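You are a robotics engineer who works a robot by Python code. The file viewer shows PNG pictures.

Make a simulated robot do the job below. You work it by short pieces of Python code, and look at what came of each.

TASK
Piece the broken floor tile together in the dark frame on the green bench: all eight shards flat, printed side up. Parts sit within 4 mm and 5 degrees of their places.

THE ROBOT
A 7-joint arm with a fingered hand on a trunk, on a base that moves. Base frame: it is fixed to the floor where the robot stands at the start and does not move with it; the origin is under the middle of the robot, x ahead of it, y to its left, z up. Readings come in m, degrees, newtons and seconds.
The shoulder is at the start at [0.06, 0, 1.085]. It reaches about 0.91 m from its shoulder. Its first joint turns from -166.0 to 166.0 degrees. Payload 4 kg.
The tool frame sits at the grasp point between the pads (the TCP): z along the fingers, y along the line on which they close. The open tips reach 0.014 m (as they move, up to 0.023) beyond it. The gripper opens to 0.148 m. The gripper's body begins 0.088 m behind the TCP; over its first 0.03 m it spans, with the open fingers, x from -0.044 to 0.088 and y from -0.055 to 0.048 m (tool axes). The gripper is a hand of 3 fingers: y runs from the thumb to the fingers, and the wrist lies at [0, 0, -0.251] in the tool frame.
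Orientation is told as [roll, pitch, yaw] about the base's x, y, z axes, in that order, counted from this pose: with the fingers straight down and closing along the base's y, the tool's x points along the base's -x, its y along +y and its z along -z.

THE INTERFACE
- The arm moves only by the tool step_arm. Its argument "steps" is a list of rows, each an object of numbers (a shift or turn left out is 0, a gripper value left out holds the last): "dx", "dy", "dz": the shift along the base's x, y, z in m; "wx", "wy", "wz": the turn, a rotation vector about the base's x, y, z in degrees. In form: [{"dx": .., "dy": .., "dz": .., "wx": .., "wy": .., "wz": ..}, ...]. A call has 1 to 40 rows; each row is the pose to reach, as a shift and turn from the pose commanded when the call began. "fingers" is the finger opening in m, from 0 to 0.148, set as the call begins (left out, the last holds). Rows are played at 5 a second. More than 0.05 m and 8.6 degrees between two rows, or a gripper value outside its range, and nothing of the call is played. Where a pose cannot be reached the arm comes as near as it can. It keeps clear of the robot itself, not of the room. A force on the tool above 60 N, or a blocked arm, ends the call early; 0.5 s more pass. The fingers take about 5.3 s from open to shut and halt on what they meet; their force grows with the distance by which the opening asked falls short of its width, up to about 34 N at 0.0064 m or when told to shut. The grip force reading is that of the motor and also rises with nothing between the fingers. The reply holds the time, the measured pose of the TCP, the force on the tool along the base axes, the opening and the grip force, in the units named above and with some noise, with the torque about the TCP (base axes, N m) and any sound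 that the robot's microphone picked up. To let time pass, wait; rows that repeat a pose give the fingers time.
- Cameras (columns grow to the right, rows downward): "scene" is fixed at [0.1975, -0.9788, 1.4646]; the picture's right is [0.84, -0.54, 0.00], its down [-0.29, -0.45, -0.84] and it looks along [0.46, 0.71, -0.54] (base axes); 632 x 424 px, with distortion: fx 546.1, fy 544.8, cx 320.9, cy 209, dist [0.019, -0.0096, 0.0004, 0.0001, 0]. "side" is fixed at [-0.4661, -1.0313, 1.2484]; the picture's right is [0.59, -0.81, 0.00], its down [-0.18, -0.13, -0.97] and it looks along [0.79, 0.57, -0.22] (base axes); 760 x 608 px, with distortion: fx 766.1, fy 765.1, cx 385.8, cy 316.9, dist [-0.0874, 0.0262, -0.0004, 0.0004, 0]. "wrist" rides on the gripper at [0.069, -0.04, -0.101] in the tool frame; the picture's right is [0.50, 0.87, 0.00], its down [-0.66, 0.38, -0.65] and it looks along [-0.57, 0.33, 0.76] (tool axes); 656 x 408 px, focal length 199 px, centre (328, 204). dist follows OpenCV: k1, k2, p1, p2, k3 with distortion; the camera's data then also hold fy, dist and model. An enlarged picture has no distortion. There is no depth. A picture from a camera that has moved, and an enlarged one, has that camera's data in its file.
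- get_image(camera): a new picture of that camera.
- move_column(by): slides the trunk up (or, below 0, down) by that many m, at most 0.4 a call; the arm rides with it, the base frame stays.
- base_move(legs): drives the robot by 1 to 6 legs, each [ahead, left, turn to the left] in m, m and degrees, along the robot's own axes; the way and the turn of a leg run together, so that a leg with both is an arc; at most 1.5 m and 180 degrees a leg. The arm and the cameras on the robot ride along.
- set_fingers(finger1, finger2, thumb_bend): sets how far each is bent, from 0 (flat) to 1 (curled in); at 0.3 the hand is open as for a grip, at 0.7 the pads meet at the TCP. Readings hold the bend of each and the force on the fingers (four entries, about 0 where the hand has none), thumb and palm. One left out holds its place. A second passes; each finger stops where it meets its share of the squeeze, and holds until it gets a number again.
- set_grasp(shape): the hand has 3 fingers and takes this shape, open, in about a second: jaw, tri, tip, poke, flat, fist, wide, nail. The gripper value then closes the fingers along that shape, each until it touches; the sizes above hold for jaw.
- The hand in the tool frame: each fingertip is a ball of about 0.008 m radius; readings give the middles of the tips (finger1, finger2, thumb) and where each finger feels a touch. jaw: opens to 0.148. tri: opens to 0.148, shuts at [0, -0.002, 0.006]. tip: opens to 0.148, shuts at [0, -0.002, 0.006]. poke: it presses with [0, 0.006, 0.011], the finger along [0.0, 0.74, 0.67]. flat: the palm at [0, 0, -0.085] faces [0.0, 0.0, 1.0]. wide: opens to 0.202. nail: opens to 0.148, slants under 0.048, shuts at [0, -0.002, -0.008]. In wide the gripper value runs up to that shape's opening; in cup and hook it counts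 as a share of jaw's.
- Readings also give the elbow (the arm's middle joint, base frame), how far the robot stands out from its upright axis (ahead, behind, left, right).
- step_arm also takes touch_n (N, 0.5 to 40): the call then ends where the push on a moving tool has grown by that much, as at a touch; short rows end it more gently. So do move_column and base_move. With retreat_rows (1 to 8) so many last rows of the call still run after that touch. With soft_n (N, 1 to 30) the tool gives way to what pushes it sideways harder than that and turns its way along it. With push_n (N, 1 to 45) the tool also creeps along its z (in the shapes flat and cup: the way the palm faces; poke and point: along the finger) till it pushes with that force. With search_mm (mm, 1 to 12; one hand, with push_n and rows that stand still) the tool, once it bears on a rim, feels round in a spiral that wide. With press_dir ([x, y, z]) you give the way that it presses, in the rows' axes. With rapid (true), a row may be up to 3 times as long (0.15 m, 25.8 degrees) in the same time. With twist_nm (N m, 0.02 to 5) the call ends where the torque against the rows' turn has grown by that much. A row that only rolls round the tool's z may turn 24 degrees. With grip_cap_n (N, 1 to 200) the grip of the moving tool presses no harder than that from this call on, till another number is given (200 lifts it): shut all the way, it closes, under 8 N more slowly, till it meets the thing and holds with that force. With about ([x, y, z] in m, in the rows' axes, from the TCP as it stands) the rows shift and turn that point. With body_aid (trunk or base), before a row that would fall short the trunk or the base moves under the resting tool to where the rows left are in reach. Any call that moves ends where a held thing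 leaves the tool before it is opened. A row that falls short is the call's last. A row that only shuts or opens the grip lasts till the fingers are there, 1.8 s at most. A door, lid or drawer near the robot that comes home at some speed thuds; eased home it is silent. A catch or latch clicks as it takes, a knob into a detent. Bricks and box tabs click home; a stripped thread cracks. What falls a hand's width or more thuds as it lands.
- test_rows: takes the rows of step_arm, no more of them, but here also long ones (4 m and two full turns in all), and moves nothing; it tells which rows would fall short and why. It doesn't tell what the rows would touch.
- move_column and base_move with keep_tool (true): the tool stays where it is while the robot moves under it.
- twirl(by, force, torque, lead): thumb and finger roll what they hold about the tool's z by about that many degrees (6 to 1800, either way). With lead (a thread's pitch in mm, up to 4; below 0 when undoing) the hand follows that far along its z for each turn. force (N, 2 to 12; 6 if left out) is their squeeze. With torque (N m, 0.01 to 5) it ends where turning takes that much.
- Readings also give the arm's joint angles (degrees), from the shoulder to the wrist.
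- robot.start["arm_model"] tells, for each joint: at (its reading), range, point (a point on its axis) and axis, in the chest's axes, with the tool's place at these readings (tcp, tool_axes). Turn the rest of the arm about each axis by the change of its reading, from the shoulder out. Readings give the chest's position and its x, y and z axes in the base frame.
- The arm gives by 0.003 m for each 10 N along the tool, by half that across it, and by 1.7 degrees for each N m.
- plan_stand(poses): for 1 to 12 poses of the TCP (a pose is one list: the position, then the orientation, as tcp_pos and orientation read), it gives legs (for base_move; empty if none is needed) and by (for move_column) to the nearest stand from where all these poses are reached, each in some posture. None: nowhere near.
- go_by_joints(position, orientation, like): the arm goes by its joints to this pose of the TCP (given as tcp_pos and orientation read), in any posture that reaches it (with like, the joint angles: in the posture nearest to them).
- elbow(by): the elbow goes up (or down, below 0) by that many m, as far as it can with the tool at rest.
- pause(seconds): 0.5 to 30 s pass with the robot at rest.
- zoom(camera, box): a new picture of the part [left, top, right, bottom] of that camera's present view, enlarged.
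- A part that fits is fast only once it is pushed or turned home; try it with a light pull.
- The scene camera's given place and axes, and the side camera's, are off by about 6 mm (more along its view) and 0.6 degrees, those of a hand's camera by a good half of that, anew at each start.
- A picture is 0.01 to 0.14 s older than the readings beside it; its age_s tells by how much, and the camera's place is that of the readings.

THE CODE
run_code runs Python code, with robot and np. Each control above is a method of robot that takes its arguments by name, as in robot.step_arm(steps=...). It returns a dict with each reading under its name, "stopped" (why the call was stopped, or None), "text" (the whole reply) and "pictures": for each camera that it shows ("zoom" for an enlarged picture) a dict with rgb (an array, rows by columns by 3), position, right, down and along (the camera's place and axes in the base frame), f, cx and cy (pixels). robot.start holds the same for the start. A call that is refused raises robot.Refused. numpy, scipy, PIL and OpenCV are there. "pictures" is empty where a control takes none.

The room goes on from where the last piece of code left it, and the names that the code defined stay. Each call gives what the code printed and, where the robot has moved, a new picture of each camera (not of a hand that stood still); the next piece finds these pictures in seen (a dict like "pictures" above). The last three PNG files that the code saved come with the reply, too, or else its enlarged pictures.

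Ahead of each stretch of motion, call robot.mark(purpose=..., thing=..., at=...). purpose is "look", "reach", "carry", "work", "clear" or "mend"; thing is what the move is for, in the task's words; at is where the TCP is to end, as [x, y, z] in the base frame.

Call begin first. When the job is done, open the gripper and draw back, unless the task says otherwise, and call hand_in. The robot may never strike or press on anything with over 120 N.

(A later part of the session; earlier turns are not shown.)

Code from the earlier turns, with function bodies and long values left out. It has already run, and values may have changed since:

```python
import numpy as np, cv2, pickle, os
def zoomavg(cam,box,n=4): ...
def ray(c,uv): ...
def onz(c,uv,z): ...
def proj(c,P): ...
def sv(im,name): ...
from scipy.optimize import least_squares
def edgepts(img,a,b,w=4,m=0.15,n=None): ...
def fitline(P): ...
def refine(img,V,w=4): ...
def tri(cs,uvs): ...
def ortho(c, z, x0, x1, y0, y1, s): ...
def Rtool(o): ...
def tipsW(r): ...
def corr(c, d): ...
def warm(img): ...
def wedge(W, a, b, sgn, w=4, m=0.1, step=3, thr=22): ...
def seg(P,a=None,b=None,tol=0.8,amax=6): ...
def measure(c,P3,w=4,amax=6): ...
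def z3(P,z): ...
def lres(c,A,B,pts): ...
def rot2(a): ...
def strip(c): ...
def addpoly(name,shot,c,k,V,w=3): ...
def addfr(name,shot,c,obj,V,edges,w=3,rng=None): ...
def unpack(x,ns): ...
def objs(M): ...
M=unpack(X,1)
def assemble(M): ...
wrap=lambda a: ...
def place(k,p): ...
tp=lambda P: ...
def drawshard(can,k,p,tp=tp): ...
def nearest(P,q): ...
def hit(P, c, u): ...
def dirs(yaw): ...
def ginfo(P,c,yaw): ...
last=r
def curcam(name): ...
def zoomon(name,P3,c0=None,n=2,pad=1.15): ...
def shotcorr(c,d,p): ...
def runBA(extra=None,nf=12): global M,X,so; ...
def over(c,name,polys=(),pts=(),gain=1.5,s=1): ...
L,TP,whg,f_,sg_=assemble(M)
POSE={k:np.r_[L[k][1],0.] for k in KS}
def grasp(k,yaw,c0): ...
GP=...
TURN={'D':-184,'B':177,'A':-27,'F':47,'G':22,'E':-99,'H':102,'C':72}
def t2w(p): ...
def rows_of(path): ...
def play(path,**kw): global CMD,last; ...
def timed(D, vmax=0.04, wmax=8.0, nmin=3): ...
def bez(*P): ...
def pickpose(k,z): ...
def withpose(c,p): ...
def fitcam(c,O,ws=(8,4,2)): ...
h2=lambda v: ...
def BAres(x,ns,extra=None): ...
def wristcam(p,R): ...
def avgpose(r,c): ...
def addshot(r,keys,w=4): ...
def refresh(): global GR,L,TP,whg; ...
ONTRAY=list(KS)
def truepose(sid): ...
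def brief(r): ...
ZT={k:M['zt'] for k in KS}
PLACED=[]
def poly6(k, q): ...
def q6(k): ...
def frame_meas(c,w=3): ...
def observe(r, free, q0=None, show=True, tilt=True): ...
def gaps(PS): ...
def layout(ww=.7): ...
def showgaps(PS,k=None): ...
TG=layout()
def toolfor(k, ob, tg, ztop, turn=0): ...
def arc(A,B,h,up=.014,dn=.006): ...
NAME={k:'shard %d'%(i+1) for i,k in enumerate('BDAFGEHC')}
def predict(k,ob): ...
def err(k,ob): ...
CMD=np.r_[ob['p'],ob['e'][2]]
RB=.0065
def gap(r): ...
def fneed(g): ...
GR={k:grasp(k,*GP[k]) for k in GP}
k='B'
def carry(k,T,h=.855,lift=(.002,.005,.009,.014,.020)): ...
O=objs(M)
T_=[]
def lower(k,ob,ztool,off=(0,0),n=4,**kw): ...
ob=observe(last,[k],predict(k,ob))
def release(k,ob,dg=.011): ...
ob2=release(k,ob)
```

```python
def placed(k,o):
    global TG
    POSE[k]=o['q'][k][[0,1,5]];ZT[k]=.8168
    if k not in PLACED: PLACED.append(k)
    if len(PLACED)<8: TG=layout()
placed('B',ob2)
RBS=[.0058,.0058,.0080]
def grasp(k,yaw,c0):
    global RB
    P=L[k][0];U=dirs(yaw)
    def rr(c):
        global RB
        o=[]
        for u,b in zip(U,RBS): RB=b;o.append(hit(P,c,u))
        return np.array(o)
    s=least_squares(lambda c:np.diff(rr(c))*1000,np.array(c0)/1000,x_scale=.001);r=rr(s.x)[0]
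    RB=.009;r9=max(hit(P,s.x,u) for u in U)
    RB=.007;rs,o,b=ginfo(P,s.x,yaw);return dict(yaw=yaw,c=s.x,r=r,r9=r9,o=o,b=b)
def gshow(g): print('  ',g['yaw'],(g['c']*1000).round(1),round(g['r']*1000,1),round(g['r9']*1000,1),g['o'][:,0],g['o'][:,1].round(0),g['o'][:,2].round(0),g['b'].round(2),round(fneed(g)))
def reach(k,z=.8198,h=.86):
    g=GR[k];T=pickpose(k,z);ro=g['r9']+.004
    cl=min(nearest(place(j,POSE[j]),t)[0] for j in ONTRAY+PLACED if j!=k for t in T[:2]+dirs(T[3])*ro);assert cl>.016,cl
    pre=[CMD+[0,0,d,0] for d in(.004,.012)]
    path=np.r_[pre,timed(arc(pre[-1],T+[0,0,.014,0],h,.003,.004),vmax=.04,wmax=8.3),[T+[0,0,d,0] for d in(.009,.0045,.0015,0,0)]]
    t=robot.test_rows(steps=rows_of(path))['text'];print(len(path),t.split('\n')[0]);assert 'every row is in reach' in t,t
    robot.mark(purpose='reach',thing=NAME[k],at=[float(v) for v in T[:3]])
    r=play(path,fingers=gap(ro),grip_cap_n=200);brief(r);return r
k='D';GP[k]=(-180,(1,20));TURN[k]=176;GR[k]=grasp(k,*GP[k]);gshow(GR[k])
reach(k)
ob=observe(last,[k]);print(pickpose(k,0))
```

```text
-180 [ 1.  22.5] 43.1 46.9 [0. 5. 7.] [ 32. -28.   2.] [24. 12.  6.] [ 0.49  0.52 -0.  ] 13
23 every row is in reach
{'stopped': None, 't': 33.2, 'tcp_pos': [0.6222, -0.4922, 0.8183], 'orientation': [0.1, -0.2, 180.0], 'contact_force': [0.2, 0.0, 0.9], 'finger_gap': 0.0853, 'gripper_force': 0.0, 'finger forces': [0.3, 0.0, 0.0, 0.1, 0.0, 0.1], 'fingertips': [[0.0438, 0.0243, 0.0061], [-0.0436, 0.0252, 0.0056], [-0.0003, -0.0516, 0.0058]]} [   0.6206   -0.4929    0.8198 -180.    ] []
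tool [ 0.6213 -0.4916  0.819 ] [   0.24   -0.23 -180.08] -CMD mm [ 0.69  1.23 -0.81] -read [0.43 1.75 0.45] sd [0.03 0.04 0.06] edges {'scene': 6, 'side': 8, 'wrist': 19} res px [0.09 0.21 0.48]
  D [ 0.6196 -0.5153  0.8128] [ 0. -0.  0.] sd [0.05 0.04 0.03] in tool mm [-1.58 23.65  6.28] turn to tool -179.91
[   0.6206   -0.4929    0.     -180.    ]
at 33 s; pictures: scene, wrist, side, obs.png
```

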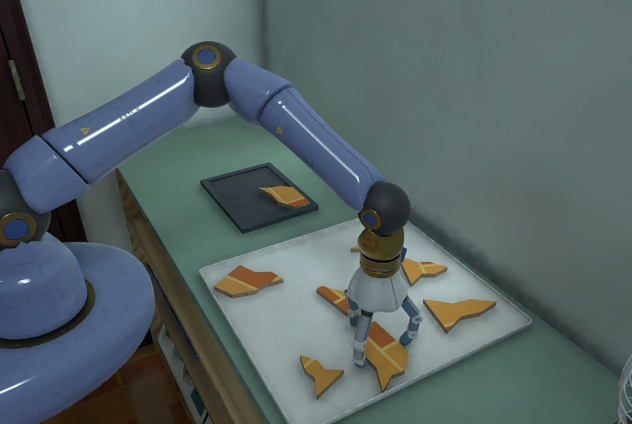

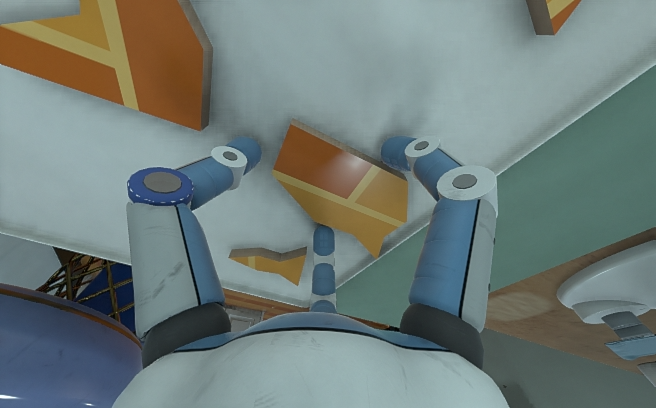

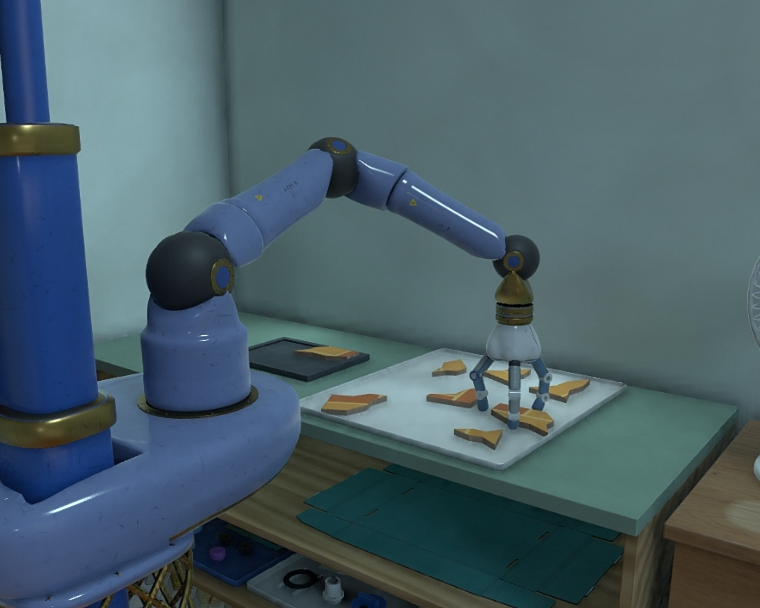

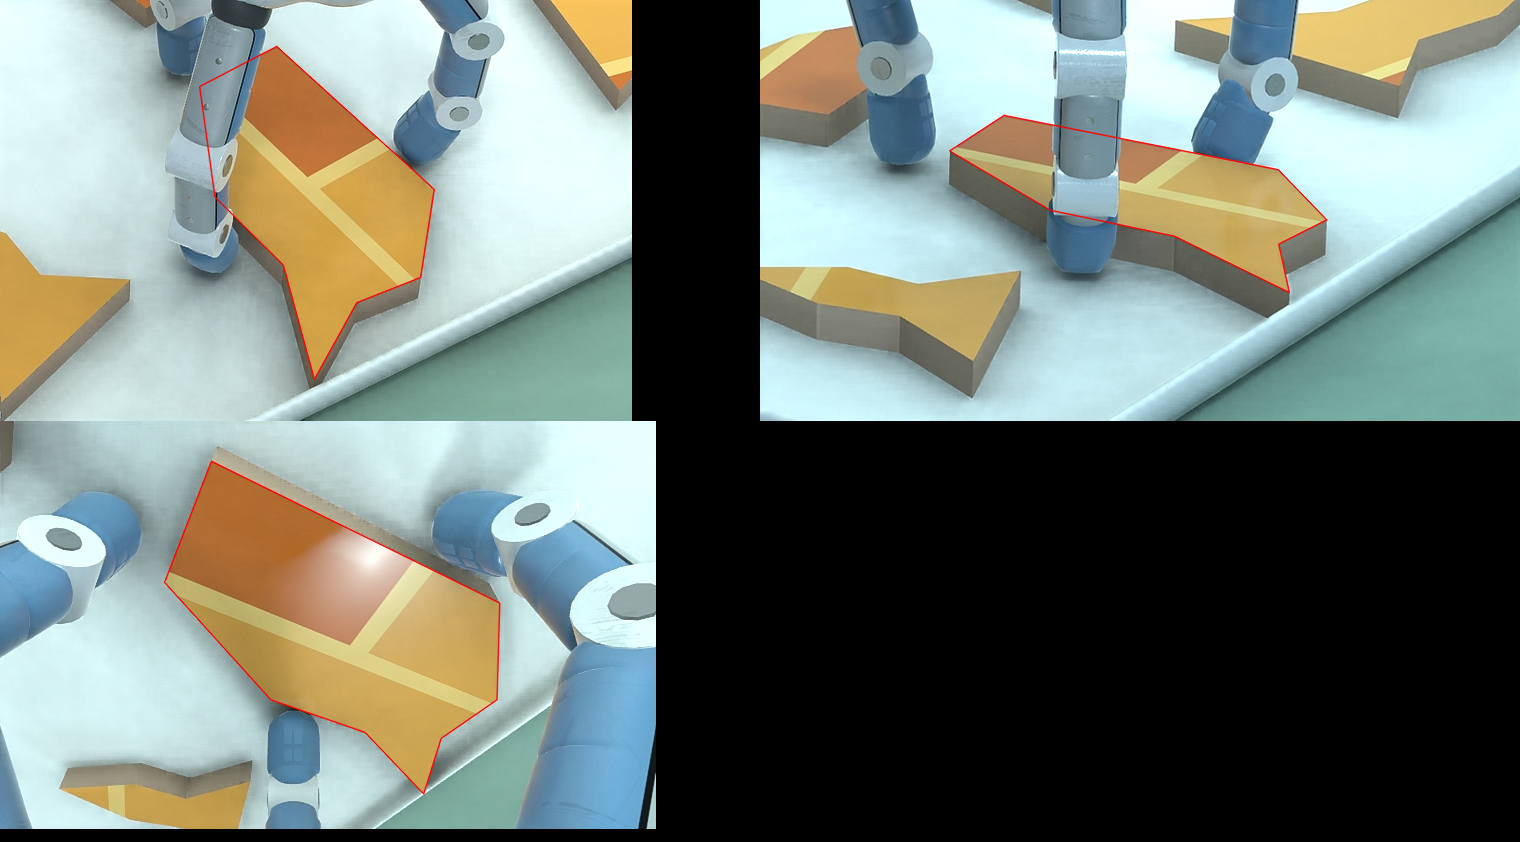

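```python
def close(k,ob,gain=.8,cap=7,n=8):
    T=pickpose(k,0);d=np.r_[(T[:2]-ob['p'][:2])*gain,max(-.002,.8181-ob['p'][2]),wrap(T[3]-ob['e'][2])];print(d)
    r=play([CMD+d]*n,fingers=gap(GR[k]['r'])-.007,grip_cap_n=cap,push_n=3);brief(r);print(r.get('mean force'))
    return observe(r,[k])
ob=close(k,ob)
```

```text
[-0.0006 -0.001  -0.0009  0.0814]
{'stopped': None, 't': 35.0, 'tcp_pos': [0.6202, -0.493, 0.8188], 'orientation': [0.2, -0.2, 180.0], 'contact_force': [0.5, -0.1, 2.7], 'finger_gap': 0.0681, 'gripper_force': 6.8, 'finger forces': [5.8, 7.0, 0.0, 0.0, 4.8, 0.1], 'fingertips': [[0.0383, 0.0212, 0.0064], [-0.0364, 0.021, 0.0065], [0.0005, -0.0407, 0.0058]]} [   0.62     -0.4938    0.8189 -179.9186] ['touch: [[0.0325, 0.0205, 0.0072], [-0.0323, 0.021, 0.0073], [-0.0002, -0.0346, 0.0056]]']
[-0.15, -0.03, 2.38]
tool [ 0.6208 -0.4926  0.819 ] [   0.35   -0.25 -180.08] -CMD mm [0.76 1.25 0.05] -read [1.03 1.79 0.32] sd [0.03 0.04 0.06] edges {'scene': 6, 'side': 8, 'wrist': 19} res px [0.09 0.23 0.28]
  D [ 0.6194 -0.516   0.8128] [ 0.   -0.   -0.05] sd [0.05 0.04 0.03] in tool mm [-1.31 23.33  6.3 ] turn to tool -179.97
at 35 s; pictures: scene, wrist, side, obs.png
```

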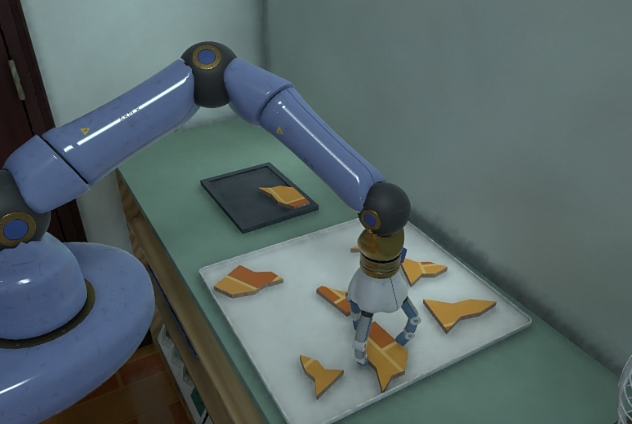

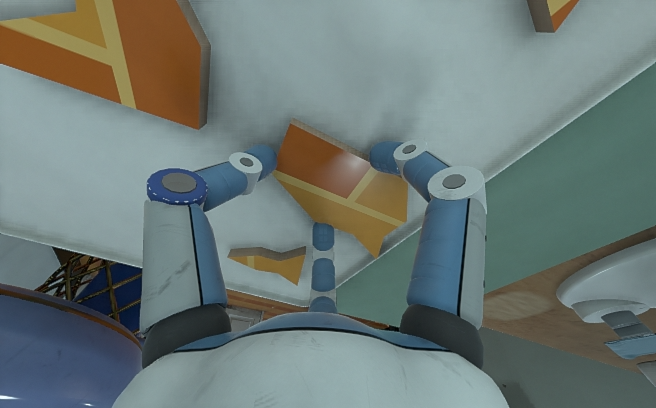

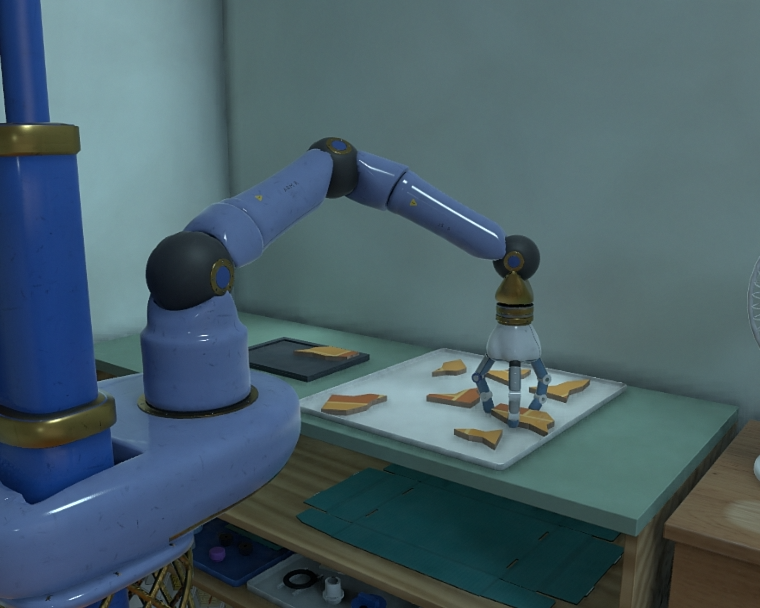

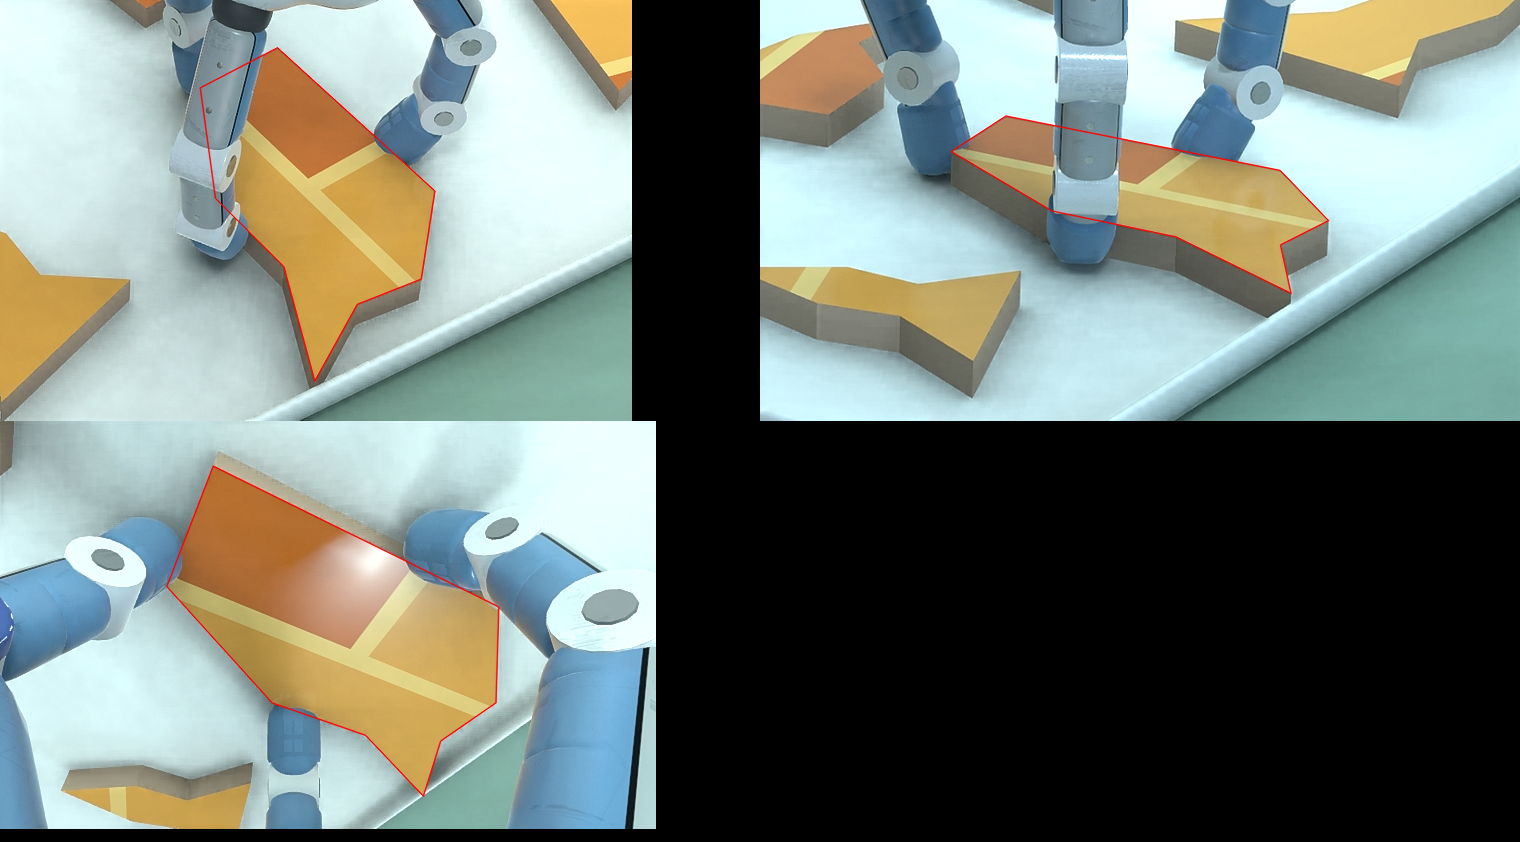

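```python
def bring(k,ob):
    ONTRAY.remove(k);T=toolfor(k,ob,TG[k],.8325,TURN[k]);T[:2]+=ob['p'][:2]-ob['cmd'][:2];print(T)
    carry(k,T)
    if last['stopped'] is None: ob=observe(last,[k],predict(k,ob));err(k,ob)
    return ob
ob=bring(k,ob)
```

```text
[ 0.6273 -0.0344  0.8386 -3.6233]
31 every row is in reach
{'stopped': None, 't': 41.5, 'tcp_pos': [0.6273, -0.0339, 0.8364], 'orientation': [-0.1, -0.4, -3.4], 'contact_force': [0.8, -0.3, -1.2], 'finger_gap': 0.0676, 'gripper_force': 7.0, 'finger forces': [5.8, 6.1, 0.1, 0.1, 4.2, 0.1], 'fingertips': [[0.0368, 0.0211, 0.006], [-0.037, 0.021, 0.0061], [-0.0002, -0.0397, 0.0058]]} [ 0.6273 -0.0344  0.8386 -3.6233] ['touch: [[0.0317, 0.0224, 0.0058], [-0.0315, 0.0207, 0.0062], [0.0003, -0.0336, 0.0065]]']
tool [ 0.6258 -0.0345  0.8373] [-0.11 -0.35 -3.61] -CMD mm [-1.45 -0.11 -1.33] -read [-1.4  -0.05  1.03] sd [0.08 0.08 0.07] edges {'scene': 5, 'side': 6, 'wrist': 24} res px [0.08 0.39 1.15]
  D [ 0.6285 -0.011   0.831 ] [ -0.4   -0.07 176.32] sd [0.09 0.08 0.05] in tool mm [-1.18 23.63  6.23] turn to tool 179.93
  off target mm [-1.63  0.15] deg 0.08
{'Dw1': (-0.74, -0.72), 'Dw0': (0.91, 0.97)}
at 41 s; pictures: scene, wrist, side, obs.png
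```

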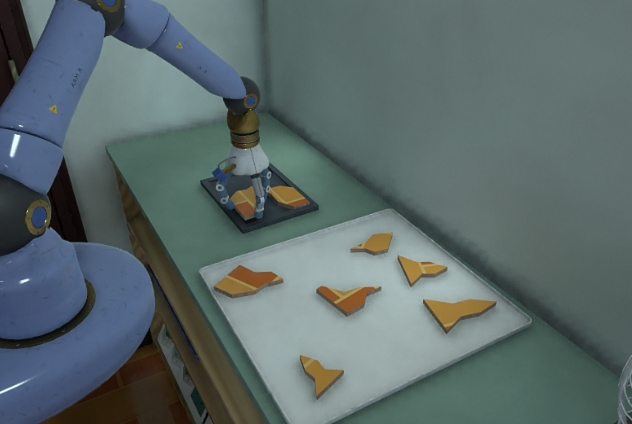

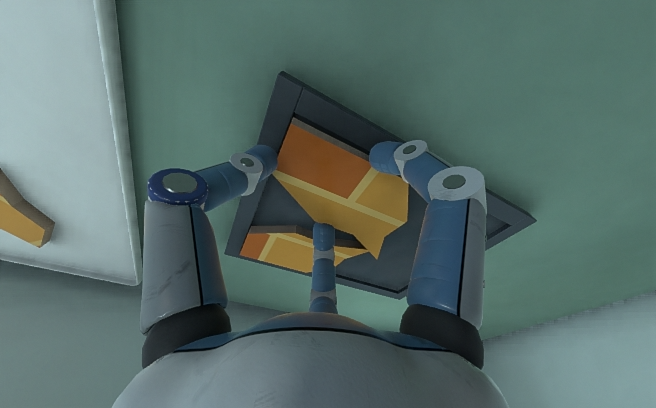

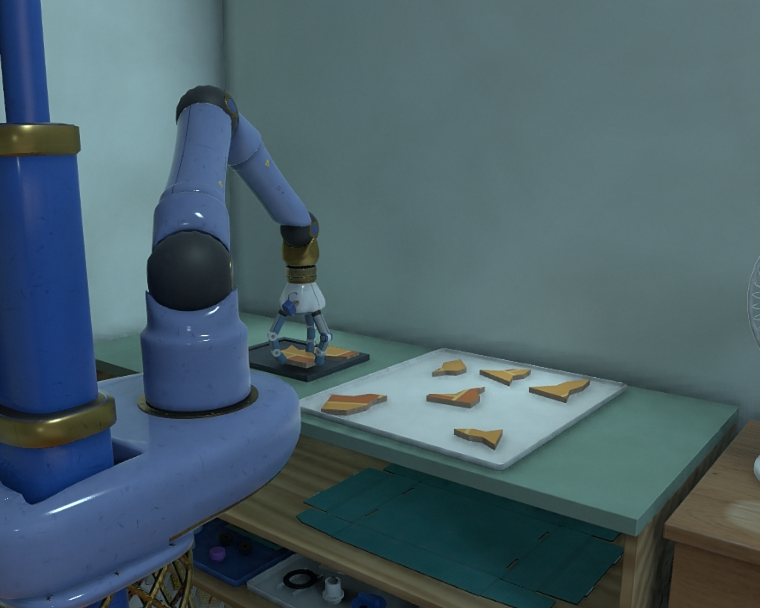

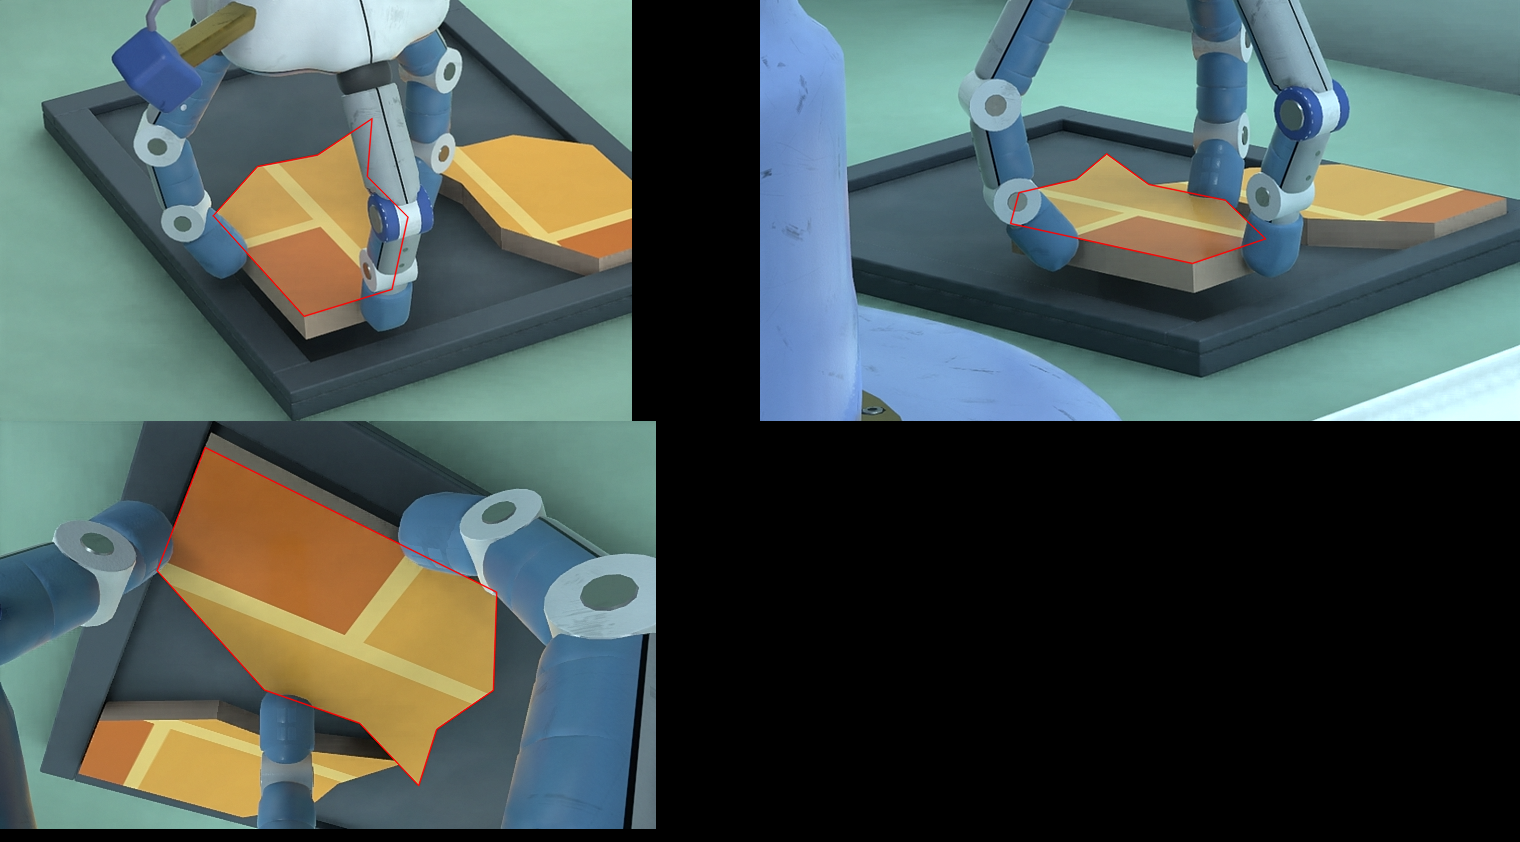

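```python
lower(k,ob,.8278,n=5)
ob=observe(last,[k],predict(k,ob));err(k,ob)
```

```text
{'stopped': None, 't': 42.7, 'tcp_pos': [0.6296, -0.0344, 0.8288], 'orientation': [0.0, -0.3, -3.5], 'contact_force': [-0.3, -0.4, -1.0], 'finger_gap': 0.0676, 'gripper_force': 6.9, 'finger forces': [6.3, 6.1, 0.0, 0.0, 4.2, 0.0], 'fingertips': [[0.0368, 0.0211, 0.006], [-0.037, 0.021, 0.0061], [-0.0002, -0.0397, 0.0058]]} [ 0.6289 -0.0346  0.8291 -3.704 ] ['touch: [[0.0326, 0.0222, 0.0063], [-0.0316, 0.0213, 0.0065], [-0.0001, -0.0338, 0.0059]]']
tool [ 0.6284 -0.0349  0.8279] [-0.04 -0.28 -3.73] -CMD mm [-0.49 -0.33 -1.23] -read [-1.51 -0.24  0.14] sd [0.08 0.11 0.1 ] edges {'scene': 5, 'side': 7, 'wrist': 20} res px [0.12 0.34 0.51]
  D [ 0.6311 -0.0114  0.8217] [ -0.35  -0.05 176.24] sd [0.09 0.11 0.06] in tool mm [-1.15 23.65  6.22] turn to tool 179.97
  off target mm [ 0.95 -0.19] deg -0.01
{'Dw1': (1.77, 1.88), 'Dw0': (0.62, 0.73)}
at 43 s; pictures: scene, wrist, side, obs.png
```

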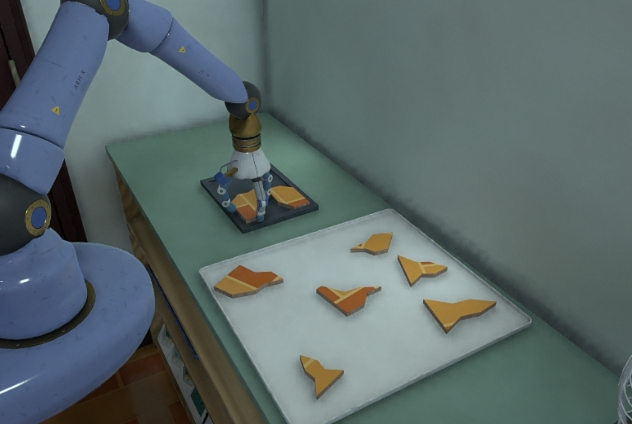

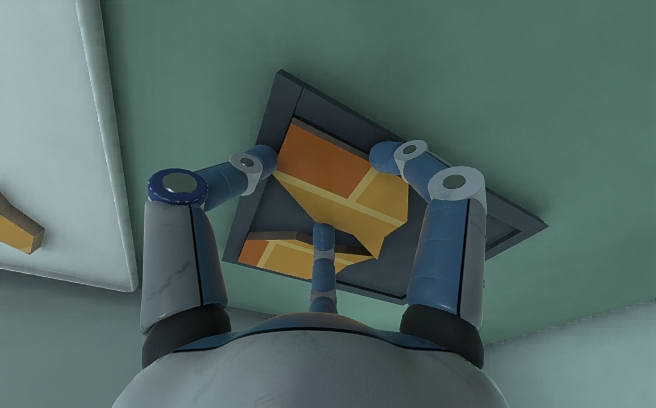

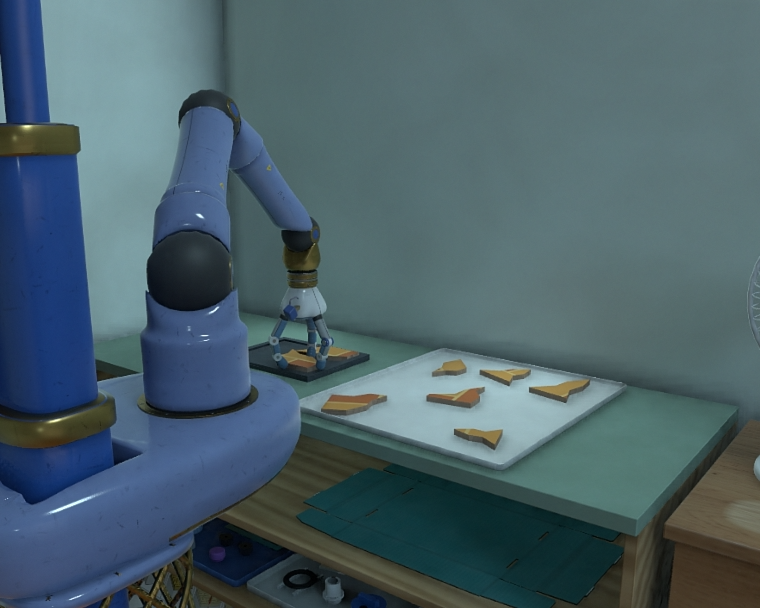

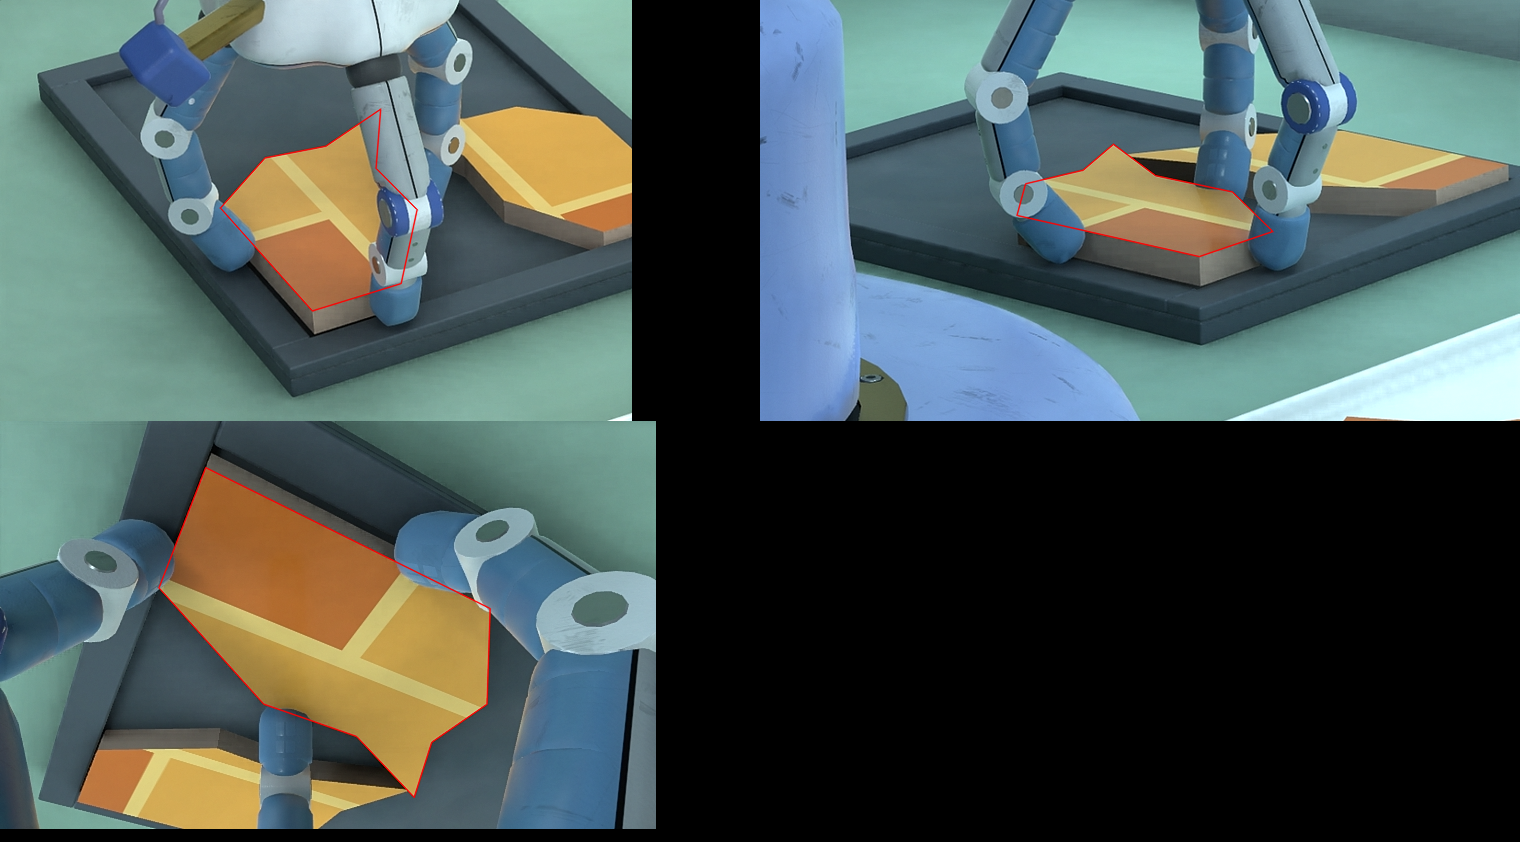

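```python
def trim(k,ob,ztool,off=(0,0),gain=1.):
    T=toolfor(k,ob,TG[k]+np.r_[off,0],0);T=CMD+(T-CMD)*gain;T[2]=ob['cmd'][2]+ztool-ob['p'][2];print('trim',(T-CMD)*[1000,1000,1000,1])
    r=play([T,T]);brief(r);o=observe(r,[k],predict(k,ob));err(k,o);return o
ob=trim(k,ob,.8276)
```

```text
trim [-0.947   0.1914 -0.3035  0.0054]
{'stopped': None, 't': 43.2, 'tcp_pos': [0.6277, -0.0346, 0.8281], 'orientation': [0.0, -0.3, -3.5], 'contact_force': [0.8, 0.5, 0.9], 'finger_gap': 0.0676, 'gripper_force': 7.3, 'finger forces': [7.6, 6.5, 0.0, 0.0, 4.2, 0.1], 'fingertips': [[0.0373, 0.0215, 0.005], [-0.037, 0.021, 0.0061], [-0.0002, -0.0397, 0.0058]]} [ 0.6279 -0.0344  0.8288 -3.6986] ['touch: [[0.0336, 0.0207, 0.0073], [-0.032, 0.0209, 0.0061], [-0.0002, -0.0333, 0.0062]]']
tool [ 0.6277 -0.0352  0.8277] [ 0.05 -0.2  -3.68] -CMD mm [-0.17 -0.84 -1.12] -read [-0.49 -0.62 -0.13] sd [0.08 0.1  0.09] edges {'scene': 5, 'side': 7, 'wrist': 20} res px [0.09 0.28 0.64]
  D [ 0.6306 -0.0117  0.8216] [ -0.27   0.07 176.14] sd [0.09 0.1  0.05] in tool mm [-1.28 23.67  6.09] turn to tool 179.82
  off target mm [ 0.42 -0.48] deg -0.1
{'Dw1': (1.16, 1.4), 'Dw0': (0.32, 0.48)}
at 43 s; pictures: scene, wrist, side, obs.png
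```

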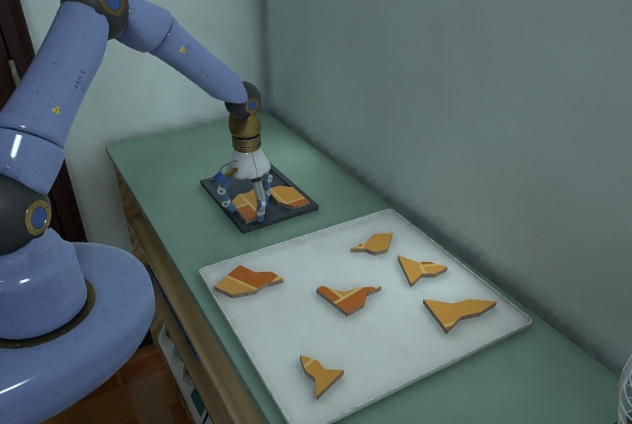

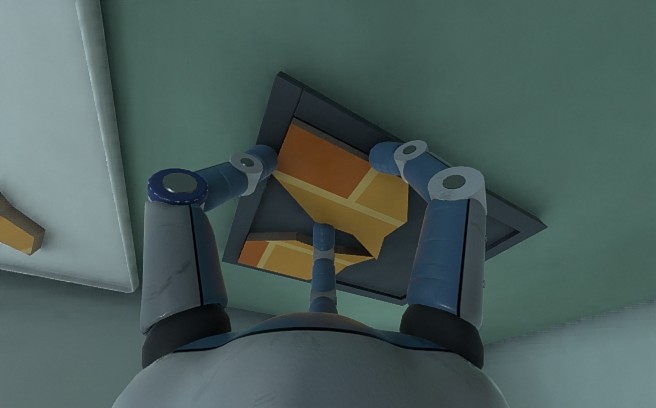

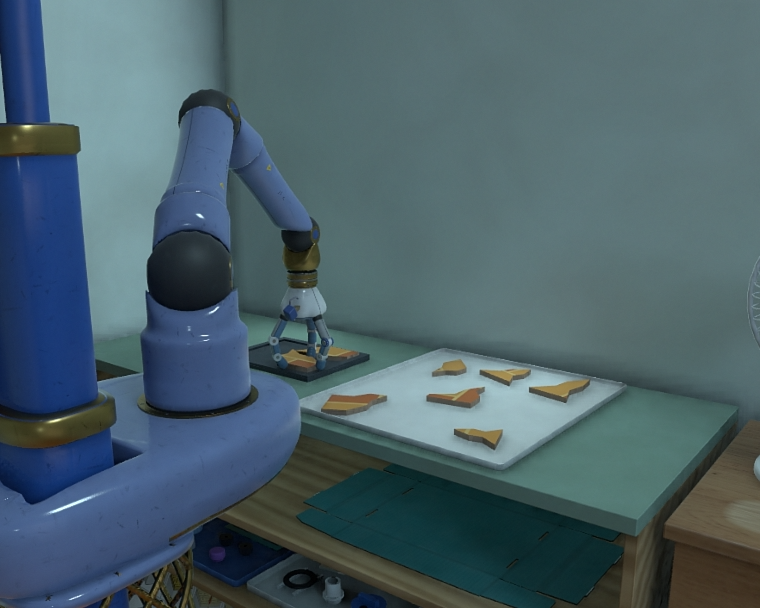

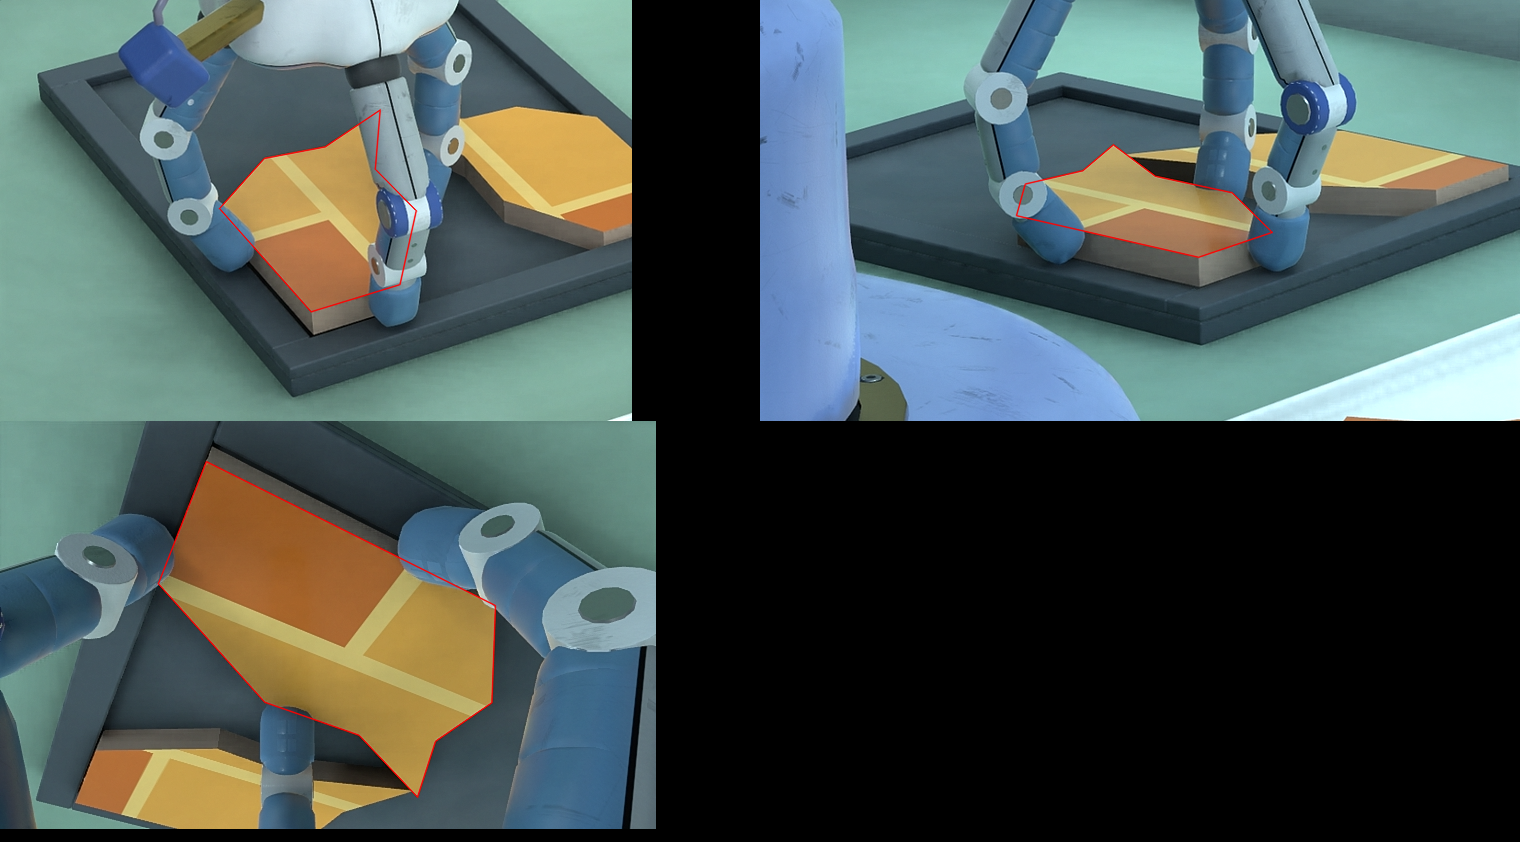

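```python
ob2=release(k,ob)
```

```text
{'stopped': None, 't': 44.6, 'tcp_pos': [0.6277, -0.0344, 0.8279], 'orientation': [0.0, -0.3, -3.5], 'contact_force': [0.2, -0.3, 0.4], 'finger_gap': 0.0782, 'gripper_force': 0.1, 'finger forces': [0.5, 0.0, 0.0, 0.0, 0.1, 0.0], 'fingertips': [[0.0426, 0.0248, 0.0042], [-0.0414, 0.0236, 0.0066], [-0.0007, -0.0449, 0.0054]]} [ 0.6279 -0.0344  0.8288 -3.6986] ['touch: [[0.0463, 0.0244, 0.0154], -, -]']
tool [ 0.6273 -0.0349  0.8276] [ 0.03 -0.26 -3.71] -CMD mm [-0.59 -0.53 -1.22] -read [-0.95 -0.47 -0.04] sd [0.09 0.11 0.1 ] edges {'scene': 5, 'side': 7, 'wrist': 20} res px [0.16 0.3  0.5 ]
  D [ 0.6309 -0.0112  0.8168] [  0.02  -0.09 175.04] sd [0.09 0.11 0.06] in tool mm [-1.97 23.87 10.8 ] turn to tool 178.75
  off target mm [ 0.74 -0.02] deg -1.2
{'Dw1': (0.37, 2.21), 'Dw0': (0.75, 1.59)}
  moved mm [ 0.32  0.46 -4.81] -1.1
at 45 s; pictures: scene, wrist, side, obs.png
```

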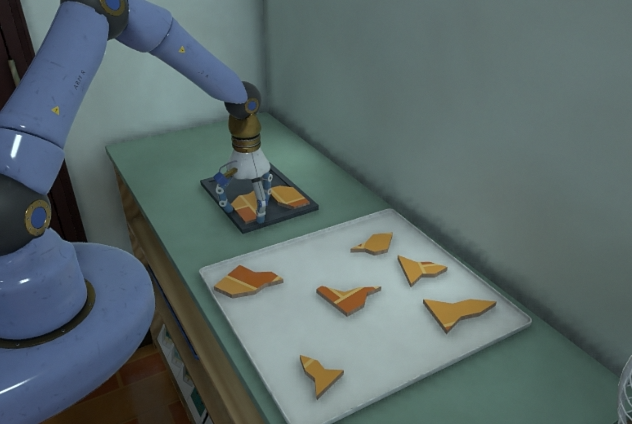

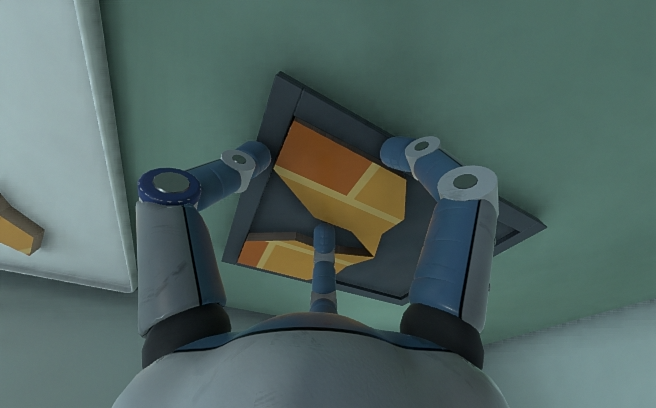

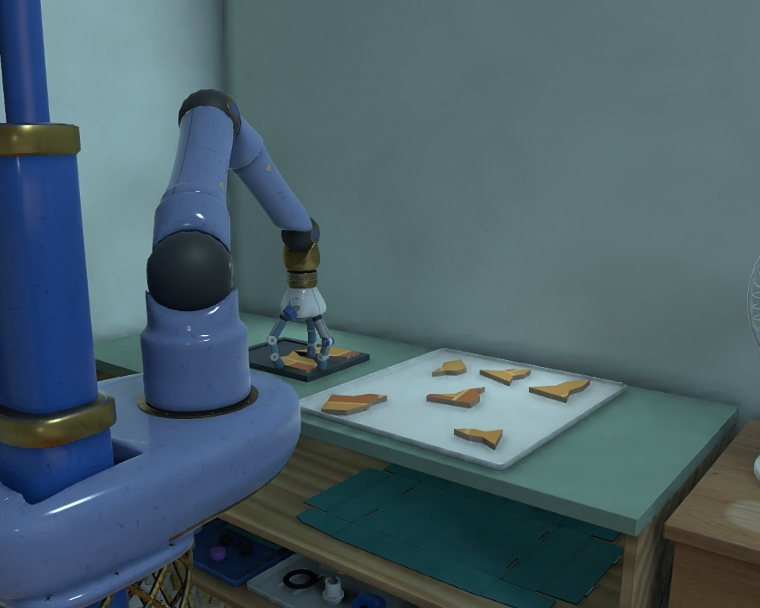

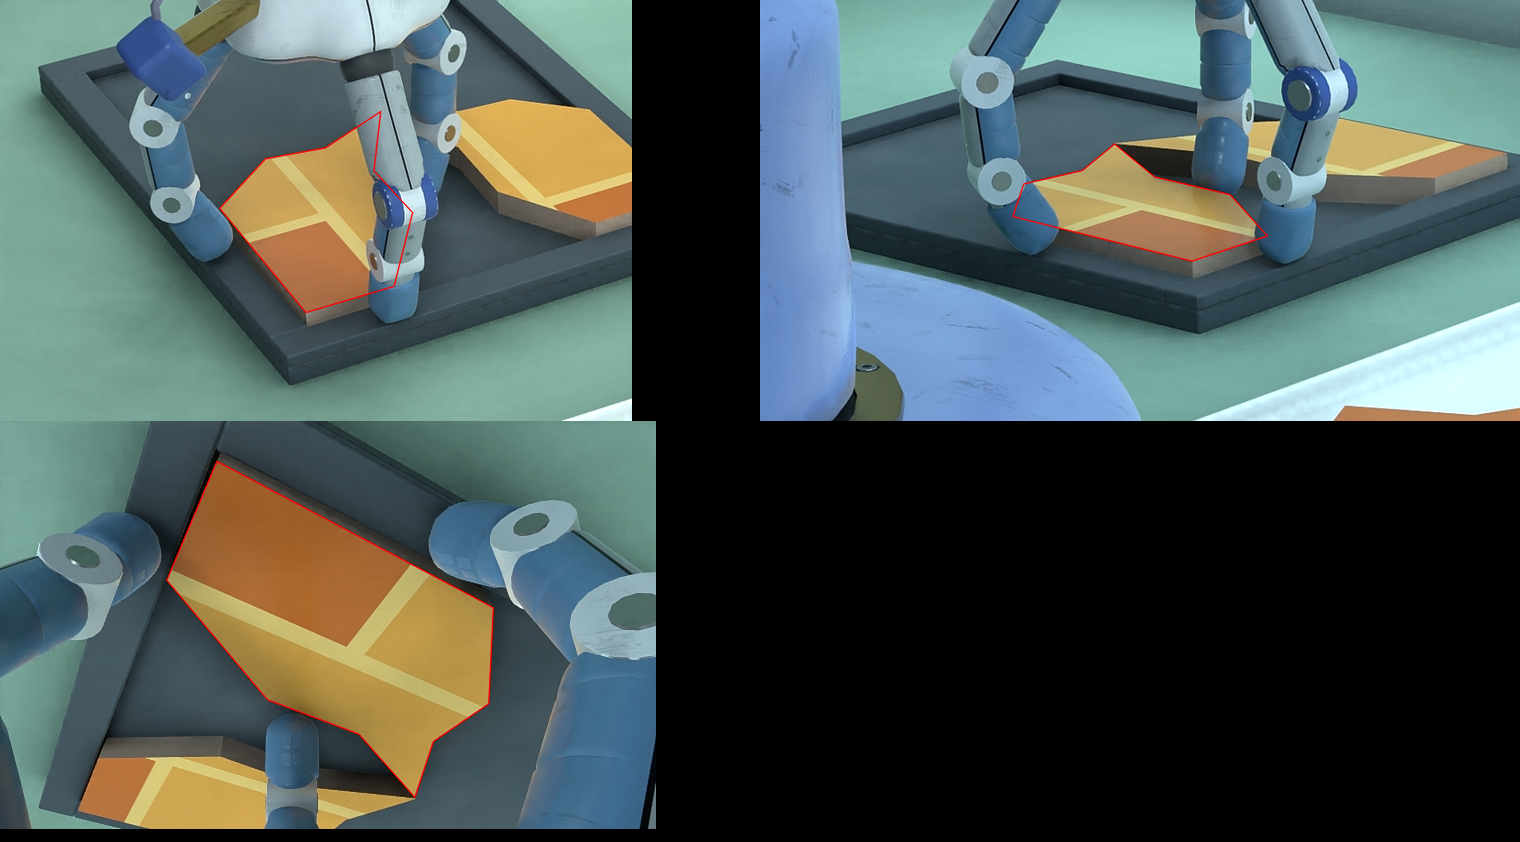

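```python
POSE[k]=ob2['q'][k][[0,1,5]];ZT[k]=.8168
t2=(ob2['p']+ob2['R']@np.array(last['fingertips'][1]));print(t2,nearest(place(k,POSE[k]),t2[:2]))
robot.mark(purpose='work',thing=NAME[k],at=[float(v) for v in ob2['p']+[-.006,-.0008,.001]])
r=play([CMD+d for d in np.array([[-.001,0,.001,0],[-.003,0,.001,0],[-.0045,-.0003,.001,0],[-.0054,-.0006,.001,0],[-.006,-.0008,.001,0],[-.006,-.0008,.001,0]])],touch_n=3);brief(r)
ob2=observe(last,[k]);err(k,ob2)
```

```text
[ 0.6702 -0.014   0.8212] (np.float64(0.008898909186408363), np.int64(5), array([ 0.6613, -0.0136]), np.float64(0.012996848549287104), np.float64(0.01575146523092531))
{'stopped': None, 't': 46.2, 'tcp_pos': [0.6231, -0.034, 0.8287], 'orientation': [0.1, -0.4, -3.5], 'contact_force': [1.5, -0.3, 0.2], 'finger_gap': 0.0789, 'gripper_force': 0.0, 'finger forces': [0.0, 1.1, 0.0, 0.0, 0.0, 0.0], 'fingertips': [[0.0419, 0.0227, 0.0051], [-0.042, 0.0249, 0.0061], [-0.0003, -0.0474, 0.0063]]} [ 0.6219 -0.0352  0.8298 -3.6986] ['touch: [-, [-0.0377, 0.0246, 0.0109], -]']
tool [ 0.6216 -0.0359  0.8289] [ 0.06 -0.36 -3.72] -CMD mm [-0.28 -0.72 -0.9 ] -read [-1.39 -1.17 -0.06] sd [0.08 0.12 0.1 ] edges {'scene': 5, 'side': 7, 'wrist': 21} res px [0.12 0.29 0.52]
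  D [ 0.6305 -0.0112  0.8169] [  0.03  -0.06 175.1 ] sd [0.09 0.11 0.06] in tool mm [-7.18 25.26 12.14] turn to tool 178.82
  off target mm [0.37 0.05] deg -1.14
{'Dw1': (0.06, 1.81), 'Dw0': (0.8, 1.61)}
at 46 s; pictures: scene, wrist, side, obs.png
```

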